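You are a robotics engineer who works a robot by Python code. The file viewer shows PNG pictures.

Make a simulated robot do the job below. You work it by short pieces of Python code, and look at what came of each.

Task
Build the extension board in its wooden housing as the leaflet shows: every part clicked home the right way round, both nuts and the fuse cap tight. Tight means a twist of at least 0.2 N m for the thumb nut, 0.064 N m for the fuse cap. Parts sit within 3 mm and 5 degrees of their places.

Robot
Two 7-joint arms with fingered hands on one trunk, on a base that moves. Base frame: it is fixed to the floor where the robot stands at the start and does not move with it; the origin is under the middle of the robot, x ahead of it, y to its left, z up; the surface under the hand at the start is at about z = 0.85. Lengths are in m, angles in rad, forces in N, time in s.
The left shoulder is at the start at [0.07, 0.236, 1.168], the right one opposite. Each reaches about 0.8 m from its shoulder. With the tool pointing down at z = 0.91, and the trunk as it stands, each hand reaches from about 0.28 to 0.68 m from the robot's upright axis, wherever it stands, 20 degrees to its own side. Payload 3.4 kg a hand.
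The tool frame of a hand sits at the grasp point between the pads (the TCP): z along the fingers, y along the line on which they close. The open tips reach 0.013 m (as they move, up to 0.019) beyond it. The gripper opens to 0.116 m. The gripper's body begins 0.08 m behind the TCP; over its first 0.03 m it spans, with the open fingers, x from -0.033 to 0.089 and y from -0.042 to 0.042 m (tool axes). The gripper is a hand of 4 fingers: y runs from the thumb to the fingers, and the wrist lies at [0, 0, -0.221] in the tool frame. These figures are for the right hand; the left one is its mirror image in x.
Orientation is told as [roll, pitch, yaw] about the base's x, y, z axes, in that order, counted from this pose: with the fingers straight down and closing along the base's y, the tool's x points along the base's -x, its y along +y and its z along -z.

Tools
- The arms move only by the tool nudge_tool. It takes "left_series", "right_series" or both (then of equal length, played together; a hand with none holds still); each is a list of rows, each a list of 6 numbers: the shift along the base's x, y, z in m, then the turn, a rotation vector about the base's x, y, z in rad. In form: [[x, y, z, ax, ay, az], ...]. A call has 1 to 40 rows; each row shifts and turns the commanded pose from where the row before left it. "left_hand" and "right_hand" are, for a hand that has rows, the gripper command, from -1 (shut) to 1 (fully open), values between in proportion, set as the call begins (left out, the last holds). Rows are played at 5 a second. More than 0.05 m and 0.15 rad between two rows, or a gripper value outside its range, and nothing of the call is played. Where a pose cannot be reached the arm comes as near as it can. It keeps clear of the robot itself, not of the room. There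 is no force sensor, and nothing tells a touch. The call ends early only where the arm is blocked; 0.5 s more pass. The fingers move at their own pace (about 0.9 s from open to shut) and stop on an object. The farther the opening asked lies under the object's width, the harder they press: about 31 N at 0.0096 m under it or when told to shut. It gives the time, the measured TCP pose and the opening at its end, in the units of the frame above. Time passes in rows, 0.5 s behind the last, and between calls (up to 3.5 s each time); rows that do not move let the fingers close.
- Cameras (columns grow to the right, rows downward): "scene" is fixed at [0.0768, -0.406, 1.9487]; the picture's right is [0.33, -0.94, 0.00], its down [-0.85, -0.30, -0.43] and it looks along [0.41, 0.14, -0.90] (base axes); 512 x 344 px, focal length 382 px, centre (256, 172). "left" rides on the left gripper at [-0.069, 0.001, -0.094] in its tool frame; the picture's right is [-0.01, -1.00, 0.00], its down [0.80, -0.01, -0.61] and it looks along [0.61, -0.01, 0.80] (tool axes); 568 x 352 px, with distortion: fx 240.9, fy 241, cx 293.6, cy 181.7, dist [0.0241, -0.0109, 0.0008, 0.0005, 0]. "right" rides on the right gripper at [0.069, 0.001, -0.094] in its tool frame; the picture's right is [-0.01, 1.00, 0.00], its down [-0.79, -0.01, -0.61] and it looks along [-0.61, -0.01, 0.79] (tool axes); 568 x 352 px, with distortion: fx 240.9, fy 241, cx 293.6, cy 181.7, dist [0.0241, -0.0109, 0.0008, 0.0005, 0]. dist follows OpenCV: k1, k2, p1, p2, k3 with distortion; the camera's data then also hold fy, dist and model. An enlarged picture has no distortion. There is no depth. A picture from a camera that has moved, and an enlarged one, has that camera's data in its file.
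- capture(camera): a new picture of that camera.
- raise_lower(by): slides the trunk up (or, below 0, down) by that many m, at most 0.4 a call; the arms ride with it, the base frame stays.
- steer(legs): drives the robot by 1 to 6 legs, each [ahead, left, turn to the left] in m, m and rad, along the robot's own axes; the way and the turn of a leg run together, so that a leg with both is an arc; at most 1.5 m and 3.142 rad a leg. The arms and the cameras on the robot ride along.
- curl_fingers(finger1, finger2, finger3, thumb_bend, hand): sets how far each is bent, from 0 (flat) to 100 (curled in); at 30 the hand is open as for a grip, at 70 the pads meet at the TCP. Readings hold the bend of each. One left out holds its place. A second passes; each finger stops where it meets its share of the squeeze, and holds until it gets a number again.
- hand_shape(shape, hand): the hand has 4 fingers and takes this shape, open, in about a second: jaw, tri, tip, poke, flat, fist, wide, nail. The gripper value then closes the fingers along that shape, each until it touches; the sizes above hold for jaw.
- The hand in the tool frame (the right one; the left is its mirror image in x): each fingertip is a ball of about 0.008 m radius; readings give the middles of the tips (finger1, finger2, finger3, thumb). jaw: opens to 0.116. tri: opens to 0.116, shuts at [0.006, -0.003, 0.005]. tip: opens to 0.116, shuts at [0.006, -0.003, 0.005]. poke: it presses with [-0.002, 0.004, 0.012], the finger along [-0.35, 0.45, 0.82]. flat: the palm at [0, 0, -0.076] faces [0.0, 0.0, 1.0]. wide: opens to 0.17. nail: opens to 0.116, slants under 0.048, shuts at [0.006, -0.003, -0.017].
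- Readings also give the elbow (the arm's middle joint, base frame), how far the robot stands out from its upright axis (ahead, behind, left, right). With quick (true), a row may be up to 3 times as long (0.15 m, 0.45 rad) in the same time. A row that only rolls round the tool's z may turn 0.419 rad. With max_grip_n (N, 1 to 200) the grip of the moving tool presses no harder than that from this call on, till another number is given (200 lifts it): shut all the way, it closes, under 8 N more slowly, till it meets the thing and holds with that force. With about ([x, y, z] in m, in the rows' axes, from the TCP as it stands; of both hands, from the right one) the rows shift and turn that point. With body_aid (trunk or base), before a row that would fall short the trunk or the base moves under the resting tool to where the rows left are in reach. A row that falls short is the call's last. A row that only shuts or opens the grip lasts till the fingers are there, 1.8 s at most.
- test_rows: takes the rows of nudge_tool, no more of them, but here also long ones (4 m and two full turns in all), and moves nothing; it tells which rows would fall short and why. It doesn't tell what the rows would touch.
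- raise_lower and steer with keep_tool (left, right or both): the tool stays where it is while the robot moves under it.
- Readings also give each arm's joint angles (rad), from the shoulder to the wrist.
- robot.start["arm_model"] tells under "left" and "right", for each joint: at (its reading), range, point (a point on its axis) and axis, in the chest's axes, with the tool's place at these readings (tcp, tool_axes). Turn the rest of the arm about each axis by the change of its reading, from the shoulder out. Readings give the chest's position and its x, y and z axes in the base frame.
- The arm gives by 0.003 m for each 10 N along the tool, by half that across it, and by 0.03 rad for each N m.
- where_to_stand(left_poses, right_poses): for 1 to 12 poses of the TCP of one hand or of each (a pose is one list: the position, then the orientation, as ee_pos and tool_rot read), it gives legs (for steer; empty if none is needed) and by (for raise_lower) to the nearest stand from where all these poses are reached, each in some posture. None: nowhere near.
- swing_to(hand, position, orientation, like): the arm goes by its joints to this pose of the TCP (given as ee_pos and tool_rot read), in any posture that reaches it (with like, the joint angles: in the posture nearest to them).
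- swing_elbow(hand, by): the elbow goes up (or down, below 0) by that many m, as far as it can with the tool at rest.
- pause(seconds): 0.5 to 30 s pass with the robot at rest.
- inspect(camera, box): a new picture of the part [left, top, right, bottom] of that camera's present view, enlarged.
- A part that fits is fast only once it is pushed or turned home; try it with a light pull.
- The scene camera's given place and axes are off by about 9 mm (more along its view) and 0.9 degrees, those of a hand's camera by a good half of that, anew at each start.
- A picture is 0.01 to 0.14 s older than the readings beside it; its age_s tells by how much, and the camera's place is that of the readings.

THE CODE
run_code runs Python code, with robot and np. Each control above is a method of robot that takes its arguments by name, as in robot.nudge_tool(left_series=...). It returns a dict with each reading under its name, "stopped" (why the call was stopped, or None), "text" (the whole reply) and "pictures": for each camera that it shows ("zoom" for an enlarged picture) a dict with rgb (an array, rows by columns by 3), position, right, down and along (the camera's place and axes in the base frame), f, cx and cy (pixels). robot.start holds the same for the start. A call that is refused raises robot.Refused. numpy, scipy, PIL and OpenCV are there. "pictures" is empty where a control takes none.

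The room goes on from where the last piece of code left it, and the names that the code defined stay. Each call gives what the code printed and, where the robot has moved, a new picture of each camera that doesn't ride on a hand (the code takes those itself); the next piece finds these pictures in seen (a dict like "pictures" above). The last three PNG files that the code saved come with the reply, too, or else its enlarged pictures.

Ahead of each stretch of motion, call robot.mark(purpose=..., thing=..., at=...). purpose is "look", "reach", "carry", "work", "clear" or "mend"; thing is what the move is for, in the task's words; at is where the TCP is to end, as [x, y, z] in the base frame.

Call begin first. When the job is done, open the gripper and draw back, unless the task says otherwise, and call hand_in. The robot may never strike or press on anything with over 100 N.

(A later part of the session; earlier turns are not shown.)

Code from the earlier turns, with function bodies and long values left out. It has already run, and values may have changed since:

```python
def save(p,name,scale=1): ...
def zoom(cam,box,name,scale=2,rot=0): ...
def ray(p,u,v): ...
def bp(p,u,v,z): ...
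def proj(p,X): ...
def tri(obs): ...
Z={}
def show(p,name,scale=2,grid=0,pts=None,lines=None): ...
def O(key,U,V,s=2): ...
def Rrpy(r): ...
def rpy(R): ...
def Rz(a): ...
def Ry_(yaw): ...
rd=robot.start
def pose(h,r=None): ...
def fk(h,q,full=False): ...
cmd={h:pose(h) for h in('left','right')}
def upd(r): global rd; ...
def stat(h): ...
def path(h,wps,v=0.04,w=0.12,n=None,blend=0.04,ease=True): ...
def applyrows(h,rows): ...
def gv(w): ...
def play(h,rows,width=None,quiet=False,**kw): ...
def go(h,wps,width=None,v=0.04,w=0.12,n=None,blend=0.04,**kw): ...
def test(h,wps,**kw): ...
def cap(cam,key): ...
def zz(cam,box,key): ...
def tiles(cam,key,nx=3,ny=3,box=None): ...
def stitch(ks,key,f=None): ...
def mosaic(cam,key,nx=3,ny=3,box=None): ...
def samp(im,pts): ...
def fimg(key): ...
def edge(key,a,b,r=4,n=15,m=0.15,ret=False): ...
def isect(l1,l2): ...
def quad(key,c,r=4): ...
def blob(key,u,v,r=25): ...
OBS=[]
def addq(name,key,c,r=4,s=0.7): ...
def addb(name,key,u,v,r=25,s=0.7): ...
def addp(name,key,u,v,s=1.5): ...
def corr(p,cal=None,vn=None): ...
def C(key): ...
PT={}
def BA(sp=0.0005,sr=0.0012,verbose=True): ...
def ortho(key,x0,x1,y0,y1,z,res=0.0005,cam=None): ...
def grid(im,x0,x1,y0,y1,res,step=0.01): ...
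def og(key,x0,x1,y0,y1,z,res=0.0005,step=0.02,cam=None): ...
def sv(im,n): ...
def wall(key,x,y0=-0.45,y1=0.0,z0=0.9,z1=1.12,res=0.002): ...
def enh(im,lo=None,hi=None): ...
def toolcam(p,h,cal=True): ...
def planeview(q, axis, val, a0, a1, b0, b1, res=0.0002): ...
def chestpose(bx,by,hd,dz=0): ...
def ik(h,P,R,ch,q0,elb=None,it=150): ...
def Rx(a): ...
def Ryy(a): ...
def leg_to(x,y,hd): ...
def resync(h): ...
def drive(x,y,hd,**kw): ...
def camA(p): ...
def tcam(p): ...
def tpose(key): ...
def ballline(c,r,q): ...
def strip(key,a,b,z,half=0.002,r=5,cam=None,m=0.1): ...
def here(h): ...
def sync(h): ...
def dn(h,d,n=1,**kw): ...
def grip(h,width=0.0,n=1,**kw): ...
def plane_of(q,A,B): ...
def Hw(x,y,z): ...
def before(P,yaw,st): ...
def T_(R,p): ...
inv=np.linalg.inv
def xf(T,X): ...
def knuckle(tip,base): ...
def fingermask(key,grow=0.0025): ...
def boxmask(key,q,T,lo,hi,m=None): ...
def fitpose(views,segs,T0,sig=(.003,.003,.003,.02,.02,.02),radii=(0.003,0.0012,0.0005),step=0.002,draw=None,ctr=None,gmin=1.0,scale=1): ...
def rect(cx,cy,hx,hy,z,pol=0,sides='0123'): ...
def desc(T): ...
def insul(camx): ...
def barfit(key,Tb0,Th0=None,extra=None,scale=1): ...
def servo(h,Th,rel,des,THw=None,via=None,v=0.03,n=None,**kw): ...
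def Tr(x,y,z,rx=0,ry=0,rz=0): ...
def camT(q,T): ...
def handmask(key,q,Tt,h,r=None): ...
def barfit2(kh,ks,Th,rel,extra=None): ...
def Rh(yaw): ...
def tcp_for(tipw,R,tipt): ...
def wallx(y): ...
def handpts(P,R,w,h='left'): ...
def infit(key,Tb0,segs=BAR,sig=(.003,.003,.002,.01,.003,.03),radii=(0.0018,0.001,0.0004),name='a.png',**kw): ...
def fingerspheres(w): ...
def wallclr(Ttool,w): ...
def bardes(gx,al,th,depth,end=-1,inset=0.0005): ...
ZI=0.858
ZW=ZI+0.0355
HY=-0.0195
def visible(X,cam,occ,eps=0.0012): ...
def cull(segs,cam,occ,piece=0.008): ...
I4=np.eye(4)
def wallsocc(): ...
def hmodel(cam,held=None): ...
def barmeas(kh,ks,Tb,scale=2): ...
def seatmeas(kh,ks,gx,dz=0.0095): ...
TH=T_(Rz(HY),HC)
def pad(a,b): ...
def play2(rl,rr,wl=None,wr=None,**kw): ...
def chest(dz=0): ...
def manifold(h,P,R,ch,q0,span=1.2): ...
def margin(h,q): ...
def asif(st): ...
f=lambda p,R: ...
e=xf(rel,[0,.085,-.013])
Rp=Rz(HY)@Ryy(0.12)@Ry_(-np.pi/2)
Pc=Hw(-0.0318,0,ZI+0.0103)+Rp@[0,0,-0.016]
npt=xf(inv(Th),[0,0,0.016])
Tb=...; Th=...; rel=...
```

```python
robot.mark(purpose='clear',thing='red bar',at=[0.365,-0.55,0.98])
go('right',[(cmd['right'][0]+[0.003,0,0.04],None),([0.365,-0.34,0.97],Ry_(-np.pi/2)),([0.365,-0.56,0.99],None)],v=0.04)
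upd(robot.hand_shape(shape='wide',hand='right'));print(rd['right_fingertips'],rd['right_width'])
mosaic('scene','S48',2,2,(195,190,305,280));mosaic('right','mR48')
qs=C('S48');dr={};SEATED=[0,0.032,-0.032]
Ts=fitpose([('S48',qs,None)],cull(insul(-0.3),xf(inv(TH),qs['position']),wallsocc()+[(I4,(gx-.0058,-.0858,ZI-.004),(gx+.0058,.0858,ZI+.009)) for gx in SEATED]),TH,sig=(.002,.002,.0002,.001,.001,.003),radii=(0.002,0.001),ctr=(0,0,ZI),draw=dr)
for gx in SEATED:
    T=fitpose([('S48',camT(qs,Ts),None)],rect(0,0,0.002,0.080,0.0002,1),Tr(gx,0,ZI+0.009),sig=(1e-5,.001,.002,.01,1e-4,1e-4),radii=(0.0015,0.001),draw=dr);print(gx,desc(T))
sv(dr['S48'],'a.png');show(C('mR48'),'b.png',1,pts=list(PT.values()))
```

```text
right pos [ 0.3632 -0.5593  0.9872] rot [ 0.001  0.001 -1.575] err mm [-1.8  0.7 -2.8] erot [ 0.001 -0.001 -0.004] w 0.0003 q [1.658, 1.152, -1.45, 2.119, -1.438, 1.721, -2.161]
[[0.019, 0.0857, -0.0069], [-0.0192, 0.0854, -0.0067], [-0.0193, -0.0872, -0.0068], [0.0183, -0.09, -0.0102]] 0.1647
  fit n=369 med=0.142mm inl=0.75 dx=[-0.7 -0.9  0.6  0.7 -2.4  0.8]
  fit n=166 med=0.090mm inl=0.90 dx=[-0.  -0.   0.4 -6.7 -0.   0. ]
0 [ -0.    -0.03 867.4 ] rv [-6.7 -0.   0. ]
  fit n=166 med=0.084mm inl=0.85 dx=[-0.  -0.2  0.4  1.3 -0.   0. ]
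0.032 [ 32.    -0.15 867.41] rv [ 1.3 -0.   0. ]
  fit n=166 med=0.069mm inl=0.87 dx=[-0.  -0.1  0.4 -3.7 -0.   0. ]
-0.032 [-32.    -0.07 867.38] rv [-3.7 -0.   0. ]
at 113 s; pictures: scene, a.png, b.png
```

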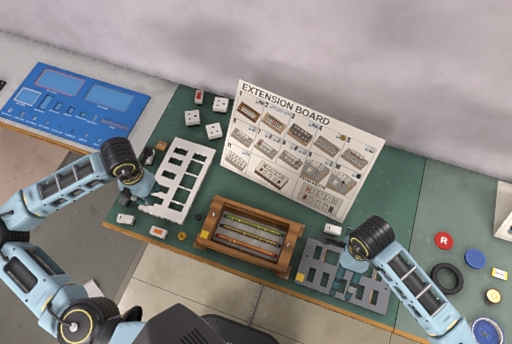

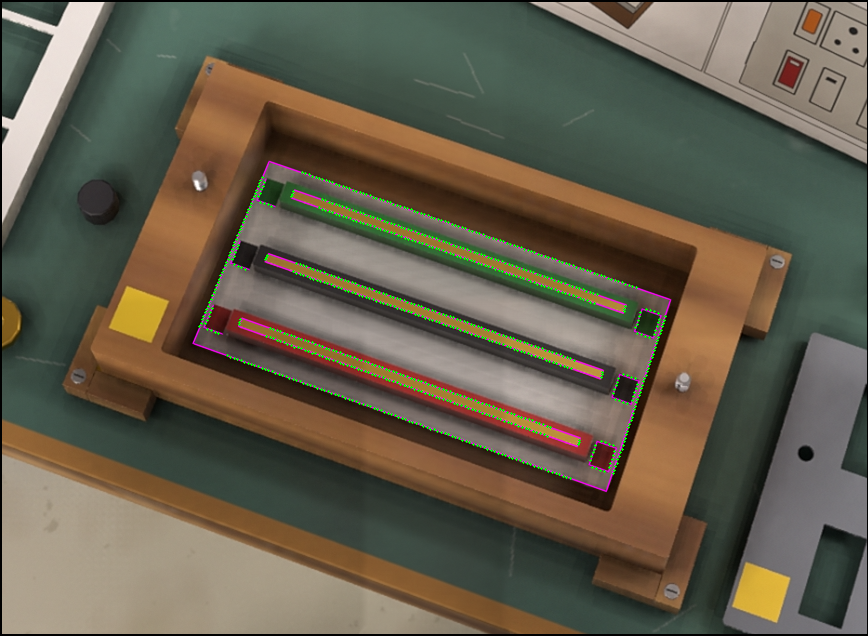

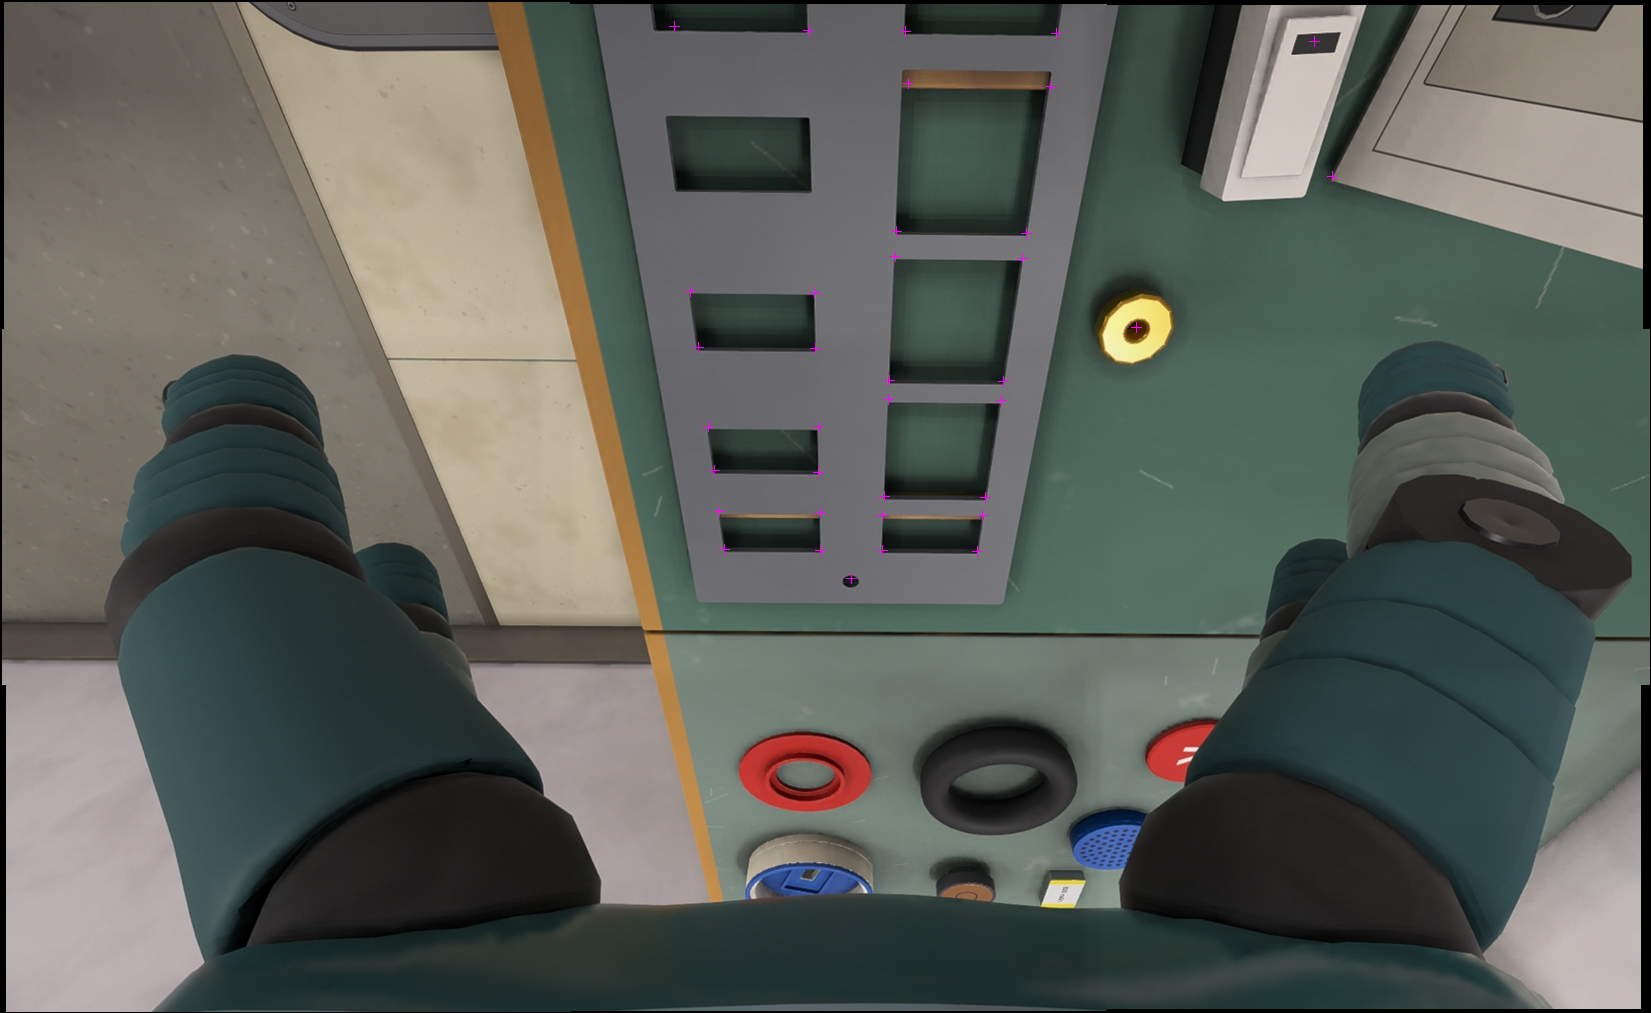

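```python
addb('holeR','mR48',850,581,20);addb('swC','mR48',1316,43,40);addp('nutR','mR48',1136,330);addp('leafBR','mR48',1331,177,2)
addq('pb2','mR48',[(1024,260),(1004,384),(889,382),(895,259)],3);addq('ps2','mR48',[(815,294),(816,351),(698,350),(691,293)],3)
OBS=[o for o in OBS if not(o[0].startswith(('pb2.','ps2.')) and o[1]=='mR48')]
BA(verbose=False)
print({n:PT[n] for n in('holeL','holeR','pyel','nutR','nutL','studL','studR','yel','kL','capT','fuse','fh')})
ZP=np.mean([PT[n][2] for n in('holeL','holeR','pyel')]);print(ZP)
cor={}
for k,c in dict(mR2=[(1076,190),(1137,416),(759,567),(637,406)]).items(): cor[k]=np.array([bp(C(k),*p,ZP) for p in quad(k,c,3)])
c=cor['mR2'];PC=c.mean(0);dd=(c[0]-c[3])+(c[1]-c[2]);PY=np.arctan2(-dd[0],dd[1]);TP=T_(Rz(PY),PC);print(PC,PY,xf(inv(TP),c))
for n in['holeL','holeR','pyel']: print(n,xf(inv(TP),PT[n]))
for n in['ps0','ps1','ps2','ps3','ps4','pb0','pb1','pb2','pb3','pb4']:
    o=[o for o in OBS if o[0].startswith(n+'.') and o[1]=='mR2'];X=xf(inv(TP),[bp(C('mR2'),a[2],a[3],ZP) for a in o]);print(n,np.round(np.sort(X[:,0])*1000,1),np.round(np.sort(X[:,1])*1000,1))
for n in['studL','studR']: print(n,xf(inv(TH),PT[n]))
sv(np.hstack([og('mR48',0.28,0.50,-0.73,-0.48,ZP,0.0003,0.02),og('S48',0.28,0.50,-0.44,-0.14,ZW,0.0003,0.02)]),'a.png')
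show(zz('right',[365,85,420,140],'t'),'b.png',1.5);show(zz('right',[275,180,315,215],'t'),'c.png',1.5)
```

```text
scene [ 7.6 -7.8  5.   2.6  3.7  8.4] +- [2.6 2.3 1.6 2.  2.2 1.1]
left [  1.1  -0.5   3.2   1.  -10.8  -4.1] +- [0.5 0.8 1.1 1.3 1.1 1.1]
right [ 0.3  5.4 -1.4  0.8 -0.1 -4.2] +- [0.6 0.9 1.1 2.3 1.6 1.4]
{'holeL': array([ 0.3784, -0.4657,  0.86  ]), 'holeR': array([ 0.3598, -0.6953,  0.8607]), 'pyel': array([ 0.3141, -0.4634,  0.8609]), 'nutR': array([ 0.4574, -0.584 ,  0.8592]), 'nutL': array([ 0.319 , -0.1023,  0.8572]), 'studL': array([ 0.3991, -0.1749,  0.9053]), 'studR': array([ 0.3808, -0.4047,  0.9054]), 'yel': array([ 0.3348, -0.1705,  0.8929]), 'kL': array([ 0.3847, -0.1976,  0.857 ]), 'capT': array([ 0.3878, -0.1241,  0.8608]), 'fuse': array([0.5748, 0.0824, 0.8694]), 'fh': array([0.369 , 0.1005, 0.8872])}
0.8605417450635352
[ 0.3619 -0.5806  0.8605] -0.01859207638056579 [[-0.0681  0.1282  0.    ]
 [ 0.0681  0.128   0.    ]
 [ 0.0681 -0.1281  0.    ]
 [-0.0681 -0.1281  0.    ]]
holeL [ 0.0144  0.1151 -0.0006]
holeR [-0.     -0.1148  0.0002]
pyel [-0.05    0.1162  0.0004]
ps0 [-52.9 -52.9 -12.9 -12.7] [79.4 79.5 98.8 98.9]
ps1 [-52.9 -52.9 -12.8 -12.7] [40.4 40.6 59.9 60. ]
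ps2 [-53.  -52.9 -12.8 -12.8] [-9.5 -9.4  9.9  9.9]
ps3 [-53.1 -52.9 -12.8 -12.7] [-59.5 -59.5 -40.2 -40.1]
ps4 [-53.1 -53.  -12.8 -12.7] [-98.7 -98.6 -79.1 -79.1]
pb0 [13.  13.  53.1 53.3] [79.3 79.4 98.6 98.8]
pb1 [12.9 12.9 53.1 53.2] [28.9 29.1 71.3 71.4]
pb2 [12.9 12.9 53.1 53.1] [-21.1 -21.   21.2  21.4]
pb3 [12.9 12.9 53.2 53.2] [-71.2 -70.9 -28.8 -28.7]
pb4 [12.9 13.  53.1 53.2] [-98.7 -98.6 -79.2 -79.1]
studL [0.0136 0.1148 0.9053]
studR [-0.0002 -0.1154  0.9054]
at 113 s; pictures: a.png, b.png, c.png
```

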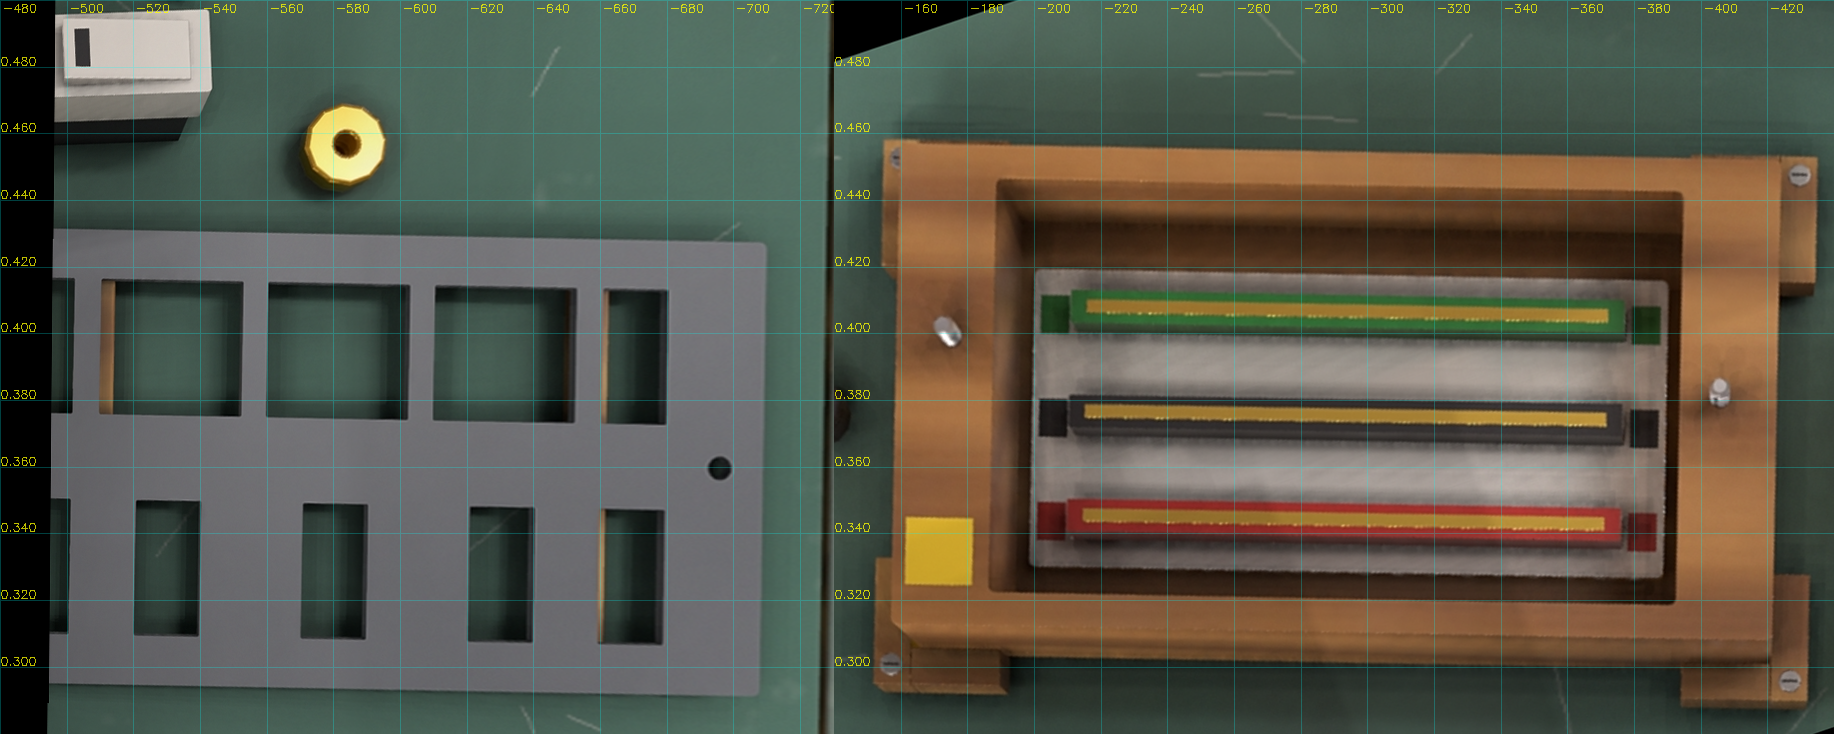

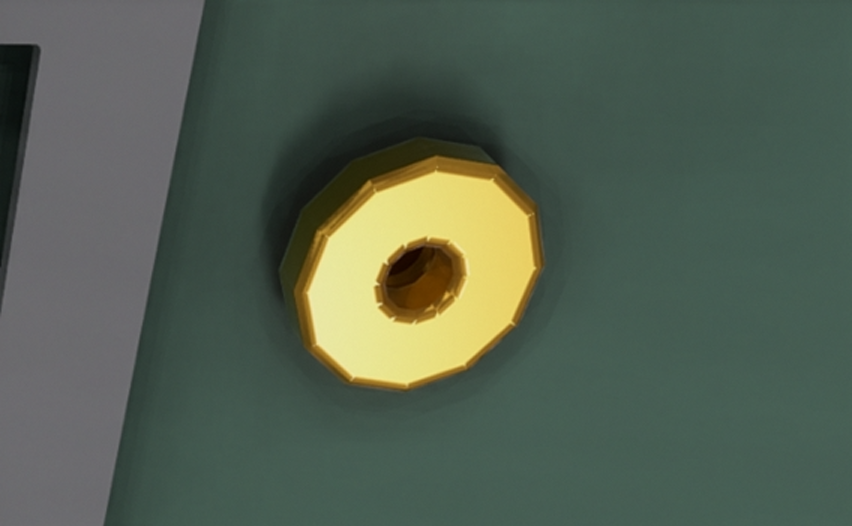

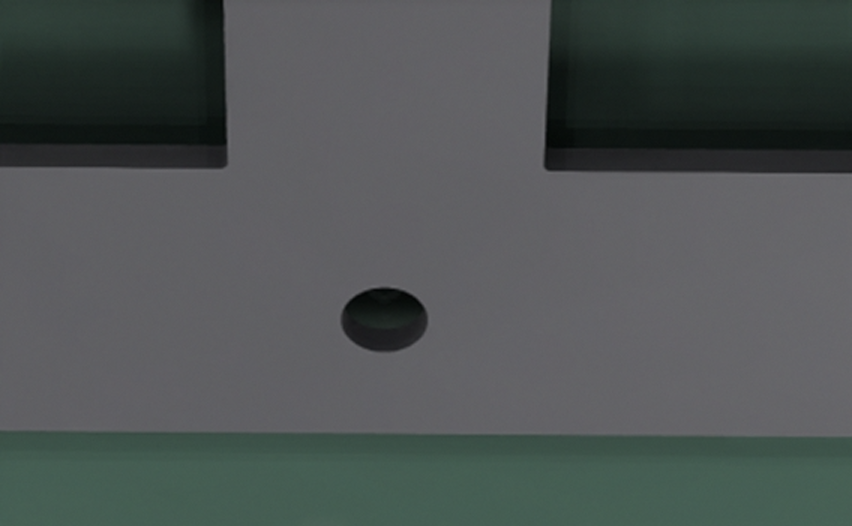

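```python
ZP=0.8605;TP=T_(Rz(PY),[PC[0],PC[1],ZP])
WIN={'s':[(-0.0329,y,0.0201,0.0097) for y in(0.089,0.05,0,-0.05,-0.089)],'b':[(0.033,y,0.0201,hy) for y,hy in((0.089,0.0097),(0.05,0.0212),(0,0.0212),(-0.05,0.0212),(-0.089,0.0097))]}
def platesegs(cam,z=0.0,outer=True,skip=()):
    """top edges that are occluding (clean) as seen from cam (plate frame)"""
    s=[]
    if outer:
        sd=('0' if cam[1]>-0.128 else '')+('1' if cam[0]<0.068 else '')+('2' if cam[1]<0.128 else '')+('3' if cam[0]>-0.068 else '');s+=rect(0,0,0.068,0.128,z,0,sd)
    for k in'sb':
        for i,(cx,cy,hx,hy) in enumerate(WIN[k]):
            if k+str(i) in skip: continue
            sd=('0' if cam[1]<cy-hy+0.01 else '')+('1' if cam[0]>cx+hx-0.01 else '')+('2' if cam[1]>cy+hy-0.01 else '')+('3' if cam[0]<cx-hx+0.01 else '');s+=rect(cx,cy,hx,hy,z,0,sd)
    return s
def circle(cx,cy,r,z,pol=0,n=12,a0=0):
    P=[(cx+r*np.cos(a0+t),cy+r*np.sin(a0+t),z) for t in np.linspace(0,2*np.pi,n+1)];return [(P[i],P[i+1],pol) for i in range(n)]
PLX=circle(0,-0.115,0.0035,0,-1)+circle(0.014,0.115,0.0035,0,-1)+rect(-0.05,0.1162,0.010,0.010,0,1)
def gw(w): return w*0.116/0.17
robot.mark(purpose='reach',thing='grey plate',at=[0.36,-0.584,0.858])
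sync('right')
go('right',[([0.3605,-0.584,0.93],Rz(PY)@Ry_(-np.pi/2)),([0.3605,-0.584,0.88],None)],width=gw(0.148),v=0.035);print(rd['right_fingertips'])
mosaic('right','R49',3,2,(40,0,540,260));Tt=T_(*tpose('R49')[::-1]);Tp=inv(Tt)@TP
Tp=infit('R49',Tp,segs=platesegs(xf(inv(Tp),tcam(Z['R49'])['position']))+PLX,sig=(.003,.003,.002,.005,.005,.02));print(desc(Tt@Tp));print('tips in plate frame',xf(inv(Tp),rd['right_fingertips']))
```

```text
right pos [ 0.3611 -0.5841  0.8811] rot [-0.003 -0.001 -1.586] err mm [ 0.6 -0.1  1.1] erot [-0.001  0.003  0.003] w 0.1485 q [1.485, 1.241, -1.618, 2.14, -1.663, 1.48, -2.227]
[[0.0191, 0.0823, -0.0047], [-0.0193, 0.082, -0.0054], [-0.0187, -0.082, -0.0049], [0.0192, -0.0818, -0.0055]]
  fit n=423 med=0.041mm inl=0.92 dx=[-0.2  0.2  0.7  0.3 -1.2 -1.9]
[ 361.76 -580.43  861.23] rv [  0.3  -1.2 -20.5]
tips in plate frame [[ 0.0813  0.0154  0.0254]
 [ 0.0813 -0.023   0.0262]
 [-0.0827 -0.0238  0.0261]
 [-0.0828  0.0141  0.0266]]
at 115 s; pictures: scene, a.png
```

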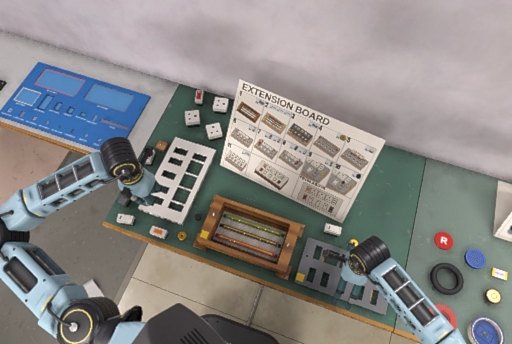

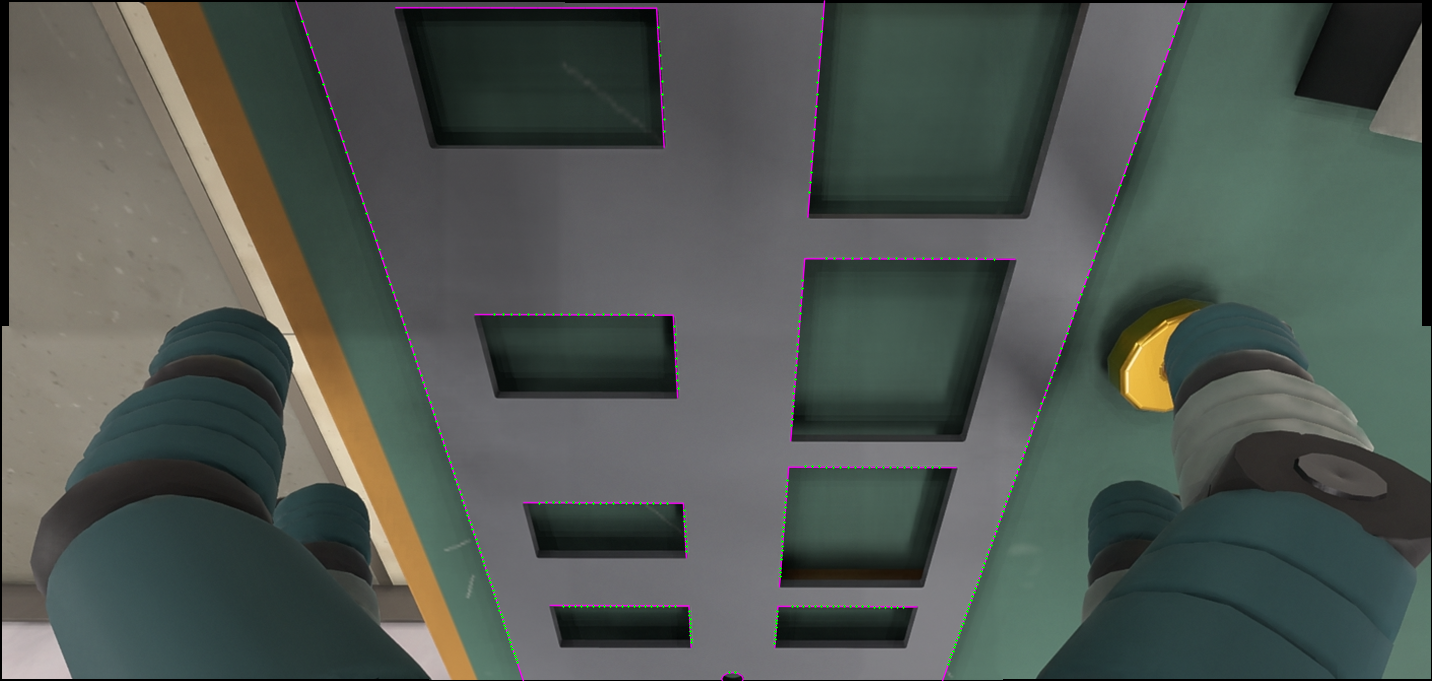

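```python
play('right',[[0.0003,0,-0.007,0,0,-0.002],[0.0002,0,-0.009,0,0,-0.002],[0,0,-0.006,0,0,0],[0,0,-0.0025,0,0,0]])
grip('right',0.0,max_grip_n=30);print(rd['right_fingertips'])
mosaic('right','R50',3,2,(40,0,540,260));Tt=T_(*tpose('R50')[::-1]);Tp=inv(Tt)@TP
Tp=infit('R50',Tp,segs=platesegs(xf(inv(Tp),tcam(Z['R50'])['position']))+PLX,sig=(.003,.003,.002,.005,.005,.02));print(desc(Tt@Tp));print('tips in plate frame',xf(inv(Tp),rd['right_fingertips']))
```

```text
right pos [ 0.3622 -0.5851  0.8559] rot [-0.002 -0.002 -1.593] err mm [ 1.2 -1.1  0.4] erot [-0.002  0.002  0.   ] w 0.1486 q [1.435, 1.227, -1.644, 2.119, -1.716, 1.424, -2.22]
right pos [ 0.3614 -0.5843  0.8601] rot [-0.002 -0.002 -1.593] err mm [ 0.4 -0.3  4.6] erot [-0.002  0.002  0.   ] w 0.1367 q [1.44, 1.227, -1.641, 2.119, -1.71, 1.431, -2.22]
[[0.0186, 0.0746, -0.0013], [-0.019, 0.075, -0.0017], [-0.0184, -0.0712, 0.0021], [0.019, -0.0699, 0.0012]]
  fit n=306 med=0.035mm inl=0.96 dx=[ 1.3 -0.3  0.5 -0.9  1.5 -2.3]
[ 363.27 -580.95  860.99] rv [ -0.9   1.5 -20.9]
tips in plate frame [[ 0.0732  0.0143  0.0004]
 [ 0.0737 -0.0233  0.0009]
 [-0.0725 -0.0229 -0.0029]
 [-0.0713  0.0145 -0.0021]]
at 118 s; pictures: scene, a.png
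```

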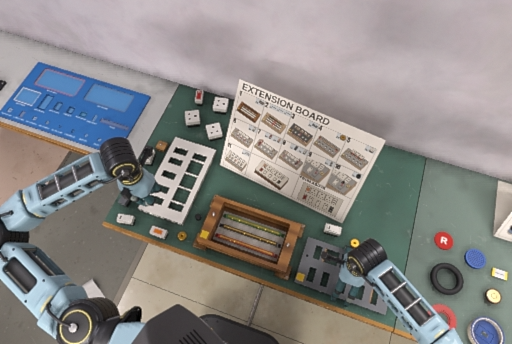

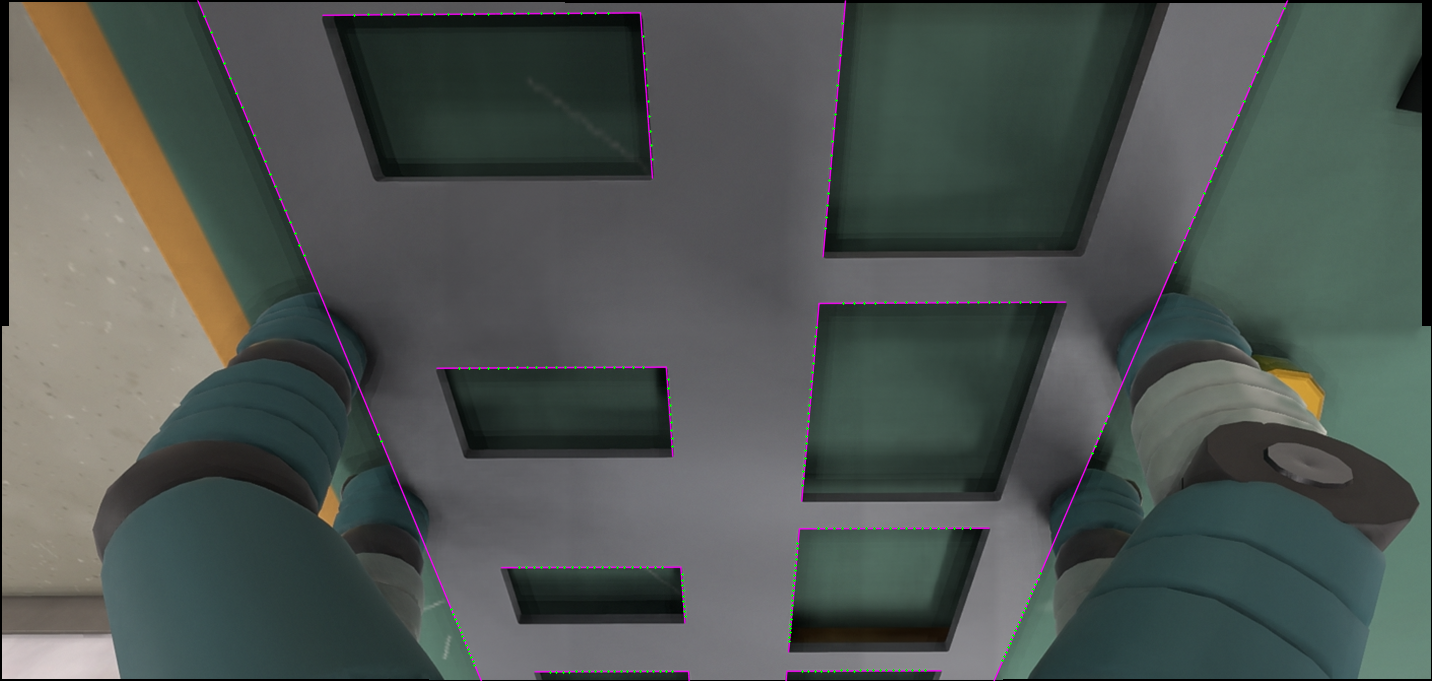

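```python
p,R=cmd['right']
robot.mark(purpose='carry',thing='grey plate',at=[0.383,-0.29,0.92])
play('right',[[0,0,0.004,0,0,0],[0,0,0.004,0,0,0],[0,0,0.005,0,0,0],[0,0,0.006,0,0,0],[0,0,0.006,0,0,0]])
print(rd['right_fingertips'],rd['right_width'])
cap('right','R51')
ct=xf(inv(Tp),tcam(Z['R51'])['position'])
Tp1=infit('R51',Tp,segs=platesegs(ct)+PLX,sig=(.003,.003,.005,.05,.05,.03),radii=(0.003,0.0015,0.0005))
print(desc(inv(Tp)@Tp1))
Pt,Rt=tpose('R51');print(desc(T_(Rt,Pt)@Tp1))
zz('scene',[300,190,480,330],'S51');show(Z['S51'],'b.png',2)
```

```text
right pos [ 0.3616 -0.584   0.882 ] rot [-0.002 -0.002 -1.594] err mm [0.6 0.  1.5] erot [-0.002  0.002 -0.001] w 0.0091 q [1.473, 1.239, -1.604, 2.138, -1.665, 1.484, -2.22]
[[0.0191, 0.0087, 0.0044], [-0.019, 0.0118, 0.0033], [-0.0188, -0.0098, 0.0034], [0.0188, -0.0129, 0.0042]] 0.0091
  fit n=77 med=0.080mm inl=0.60 dx=[ 1.2  0.5  1.1 -9.1 17.3  8.7]
[1.17 0.48 1.12] rv [-9.1 17.3  8.7]
[ 364.93 -580.79  884.43] rv [ -8.5  19.  -12.3]
at 120 s; pictures: scene, a.png, b.png
```

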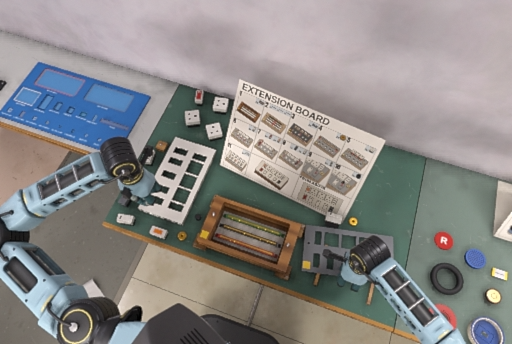

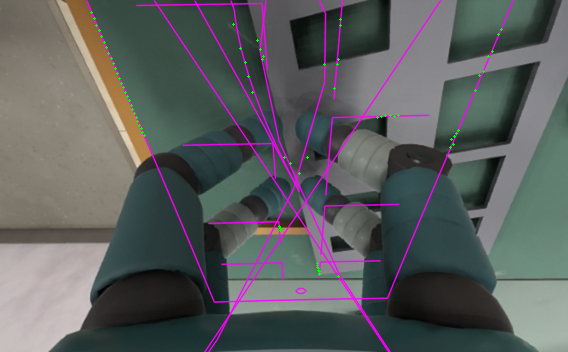

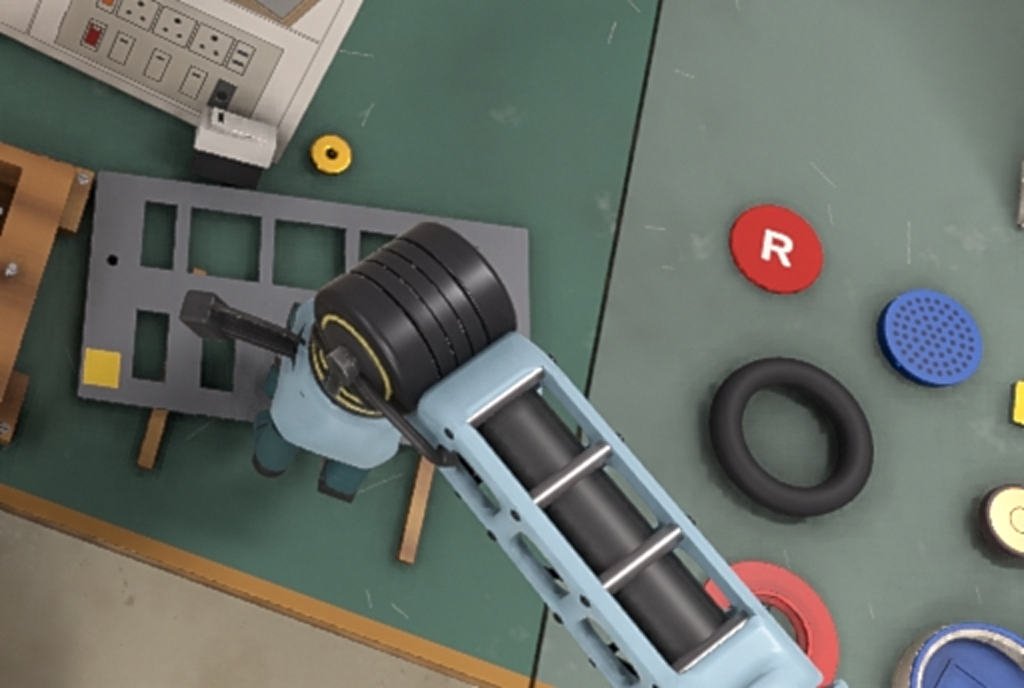

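```python
show(Z['R51'],'a.png',2)
mosaic('scene','mS51',2,2,[290,205,420,310]);show(Z['mS51'],'b.png',1)
print(Z['mS51']['rgb'].shape)
cap('left','L51');show(Z['L51'],'c.png',2)
```

```text
(642, 885, 3)
at 120 s; pictures: a.png, b.png, c.png
```

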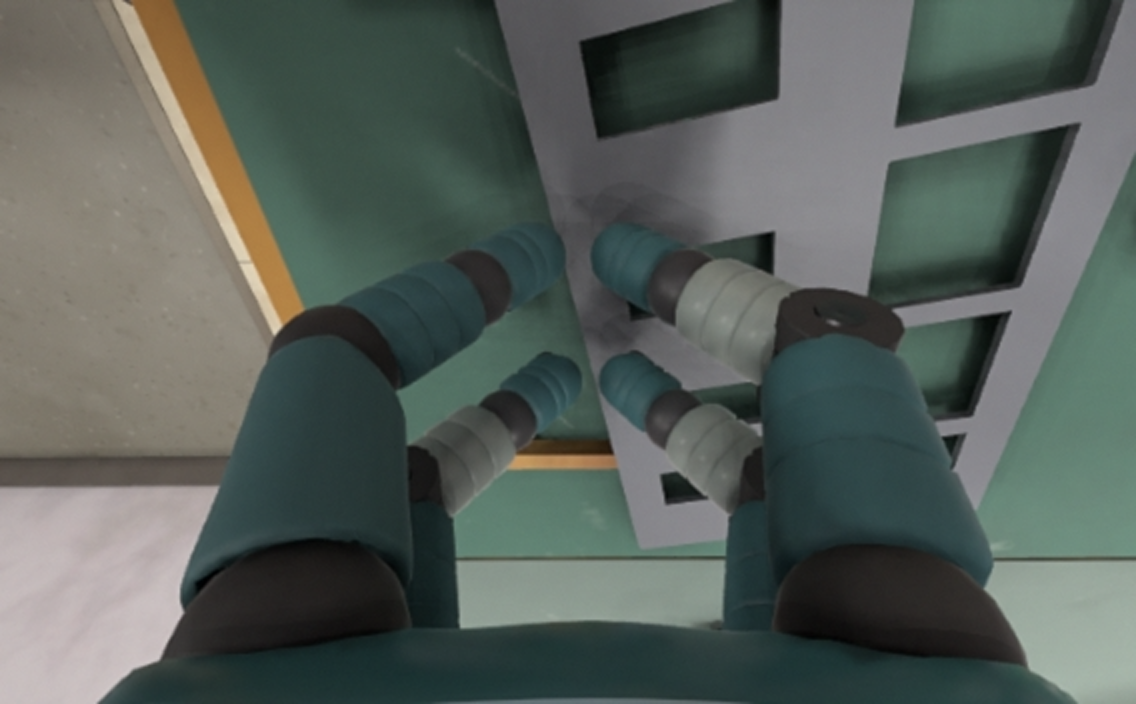

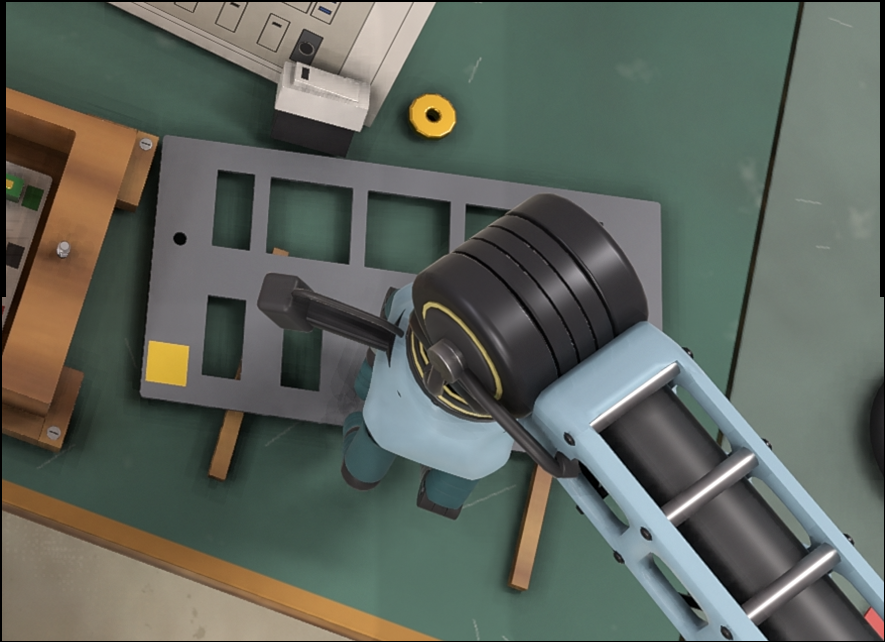

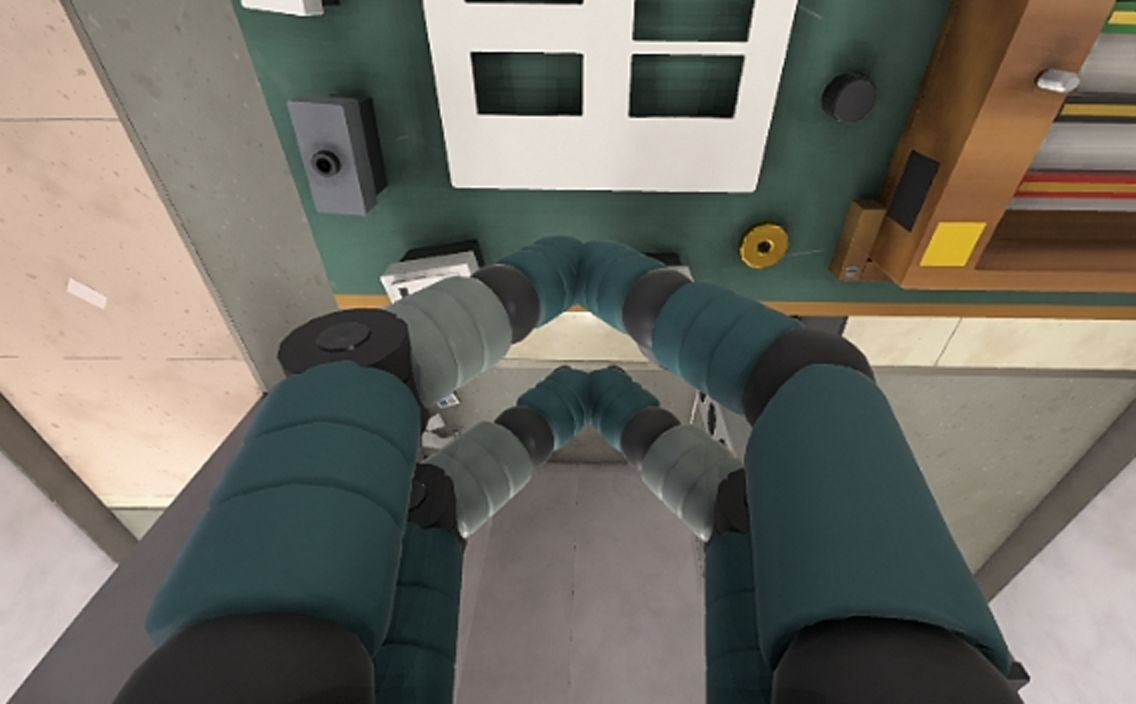

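```python
q=C('mS51')
cs=np.array([bp(q,*uv,ZP) for uv in[(164,136),(661,203),(141,396)]]);print(cs,np.linalg.norm(cs[0]-cs[1]),np.linalg.norm(cs[0]-cs[2]))
c=(cs[1]+cs[2])/2;d=cs[0]-cs[1];yw=np.arctan2(-d[0],d[1]);print(c,yw)
T0=T_(Rz(yw),c)
Pt,Rt=tpose('R51');Tt=T_(Rt,Pt)
mosaic('right','mR51',2,2)
qr=C('R51')
dr={}
ct=xf(inv(T0),qr['position'])
T1=fitpose([('R51',qr,fingermask('R51'))],platesegs(ct),T0,sig=(.005,.005,.003,.05,.05,.05),radii=(0.005,0.002,0.0007),draw=dr,scale=2);print(desc(T1));sv(dr['R51'],'a.png')
cs_=xf(inv(T0),q['position']);dr={}
T2=fitpose([('mS51',q,None)],platesegs(cs_)+PLX,T1,sig=(.005,.005,.001,.01,.01,.05),radii=(0.003,0.0015,0.0007),draw=dr);print(desc(T2));sv(dr['mS51'],'b.png')
print('nut',bp(q,432,115,0.858),PT['nutR'],'swC',bp(q,305,73,0.886),PT['swC'])
for uv in[(218,476),(232,412),(280,251),(518,586),(541,475)]: print(bp(q,*uv,0.857))
sv(np.hstack([og('mS51',0.28,0.52,-0.76,-0.40,0.86)]),'c.png')
```

```text
[[ 0.4658 -0.4381  0.8605]
 [ 0.5132 -0.6896  0.8605]
 [ 0.3331 -0.463   0.8605]] 0.2559308668712419 0.1350713271933932
[ 0.4231 -0.5763  0.8605] 0.18621048038481747
  fit n=220 med=0.049mm inl=0.98 dx=[ 0.9 -0.1  0.3  0.5 -0.4 -3. ]
[ 424.   -576.22  860.78] rv [  0.5  -0.4 183.2]
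  fit n=506 med=0.067mm inl=0.78 dx=[-1.   0.8  0.7  2.4 -3.1  1.4]
[ 422.86 -575.61  861.52] rv [  3.2  -3.2 184.6]
nut [ 0.5229 -0.5682  0.858 ] [ 0.4574 -0.584   0.8592] swC [ 0.5129 -0.4972  0.886 ] [ 0.4713 -0.5032  0.8874]
[ 0.3088 -0.5093  0.857 ]
[ 0.3408 -0.5079  0.857 ]
[ 0.4271 -0.5106  0.857 ]
[ 0.3053 -0.6583  0.857 ]
[ 0.3598 -0.6586  0.857 ]
at 120 s; pictures: a.png, b.png, c.png
```

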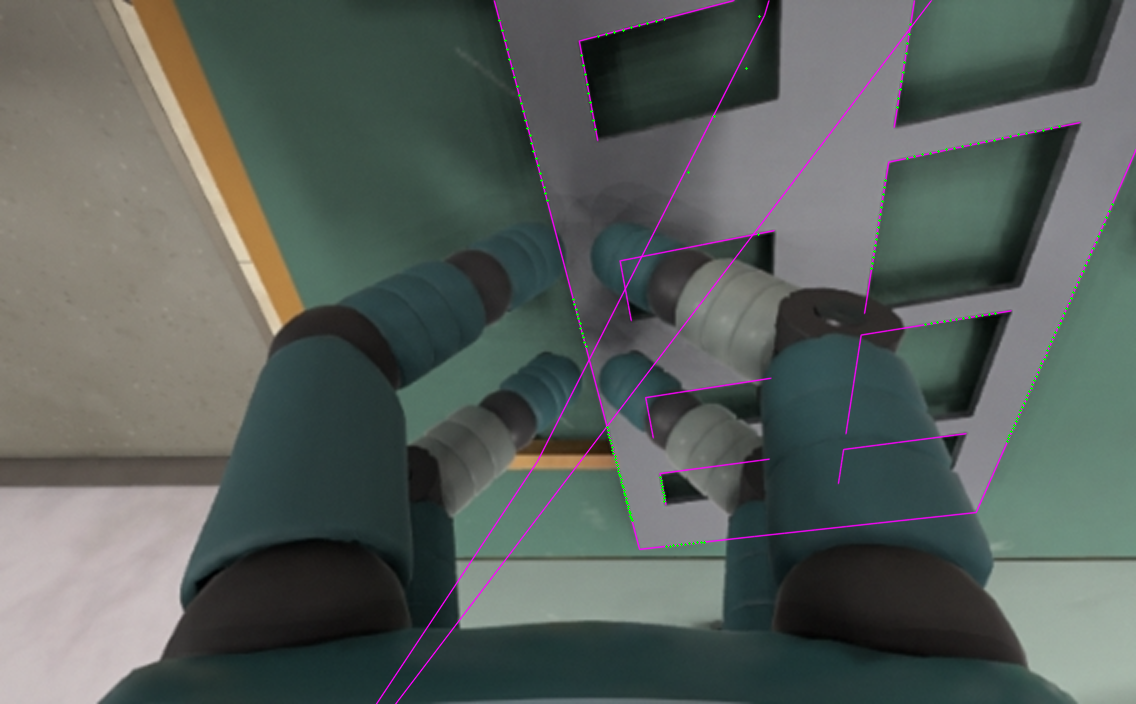

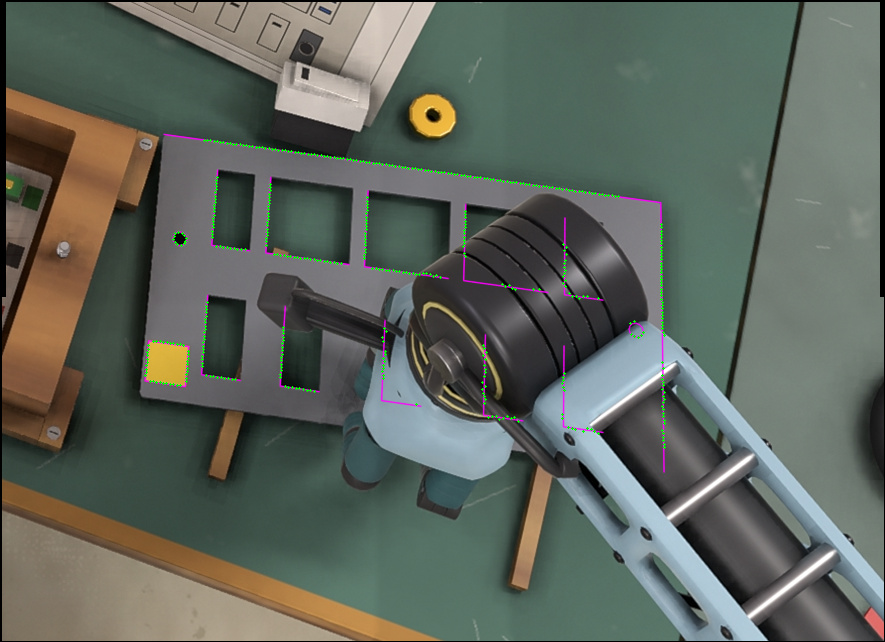

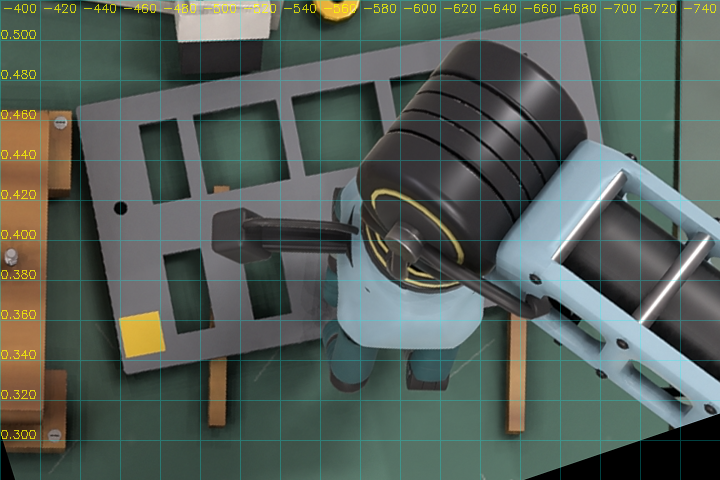

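```python
TP=T_(Rz(0.1835),[0.4238,-0.5762,0.8608])
PT['nutR']=np.array([0.5229,-0.5682,0.858])
yw=0.1835-np.pi/2
R=Ry_(yw);P=xf(TP,[0,0,0.045])-R@np.array([0.008,-0.002,0])
robot.mark(purpose='mend',thing='grey plate',at=[float(x) for x in P])
go('right',[(cmd['right'][0]+[0.01,0,0.02],None),(P,R)],v=0.025)
r=upd(robot.hand_shape(shape='nail',hand='right'));print(rd['right_fingertips'],rd['right_width'],rd['right_bend'])
cap('right','R52a')
grip('right',0.038,max_grip_n=10);print(rd['right_fingertips'],rd['right_width'],rd['right_bend'])
cap('right','R52');show(Z['R52'],'a.png',2);show(Z['R52a'],'b.png',2)
```

```text
right pos [ 0.4294 -0.582   0.9083] rot [ 0.     0.001 -1.389] err mm [2.2 1.7 2.5] erot [ 0.001  0.    -0.002] w 0.0 q [1.513, 1.061, -1.548, 1.855, -1.606, 1.552, -2.532]
[[0.0186, 0.0577, 0.0087], [-0.0195, 0.0591, 0.0071], [-0.0199, -0.0573, 0.0066], [0.0182, -0.0617, 0.0077]] 0.1147 [35.0, 35.0, 35.0, 31.0]
right pos [ 0.4295 -0.582   0.908 ] rot [ 0.     0.001 -1.389] err mm [2.3 1.7 2.2] erot [ 0.001  0.    -0.002] w 0.0372 q [1.513, 1.061, -1.548, 1.855, -1.607, 1.55, -2.531]
[[0.0195, 0.0251, -0.0163], [-0.0193, 0.0246, -0.0154], [-0.0194, -0.0253, -0.0159], [0.0189, -0.0255, -0.0168]] 0.0372 [61.0, 61.0, 61.0, 48.0]
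at 124 s; pictures: scene, a.png, b.png
```

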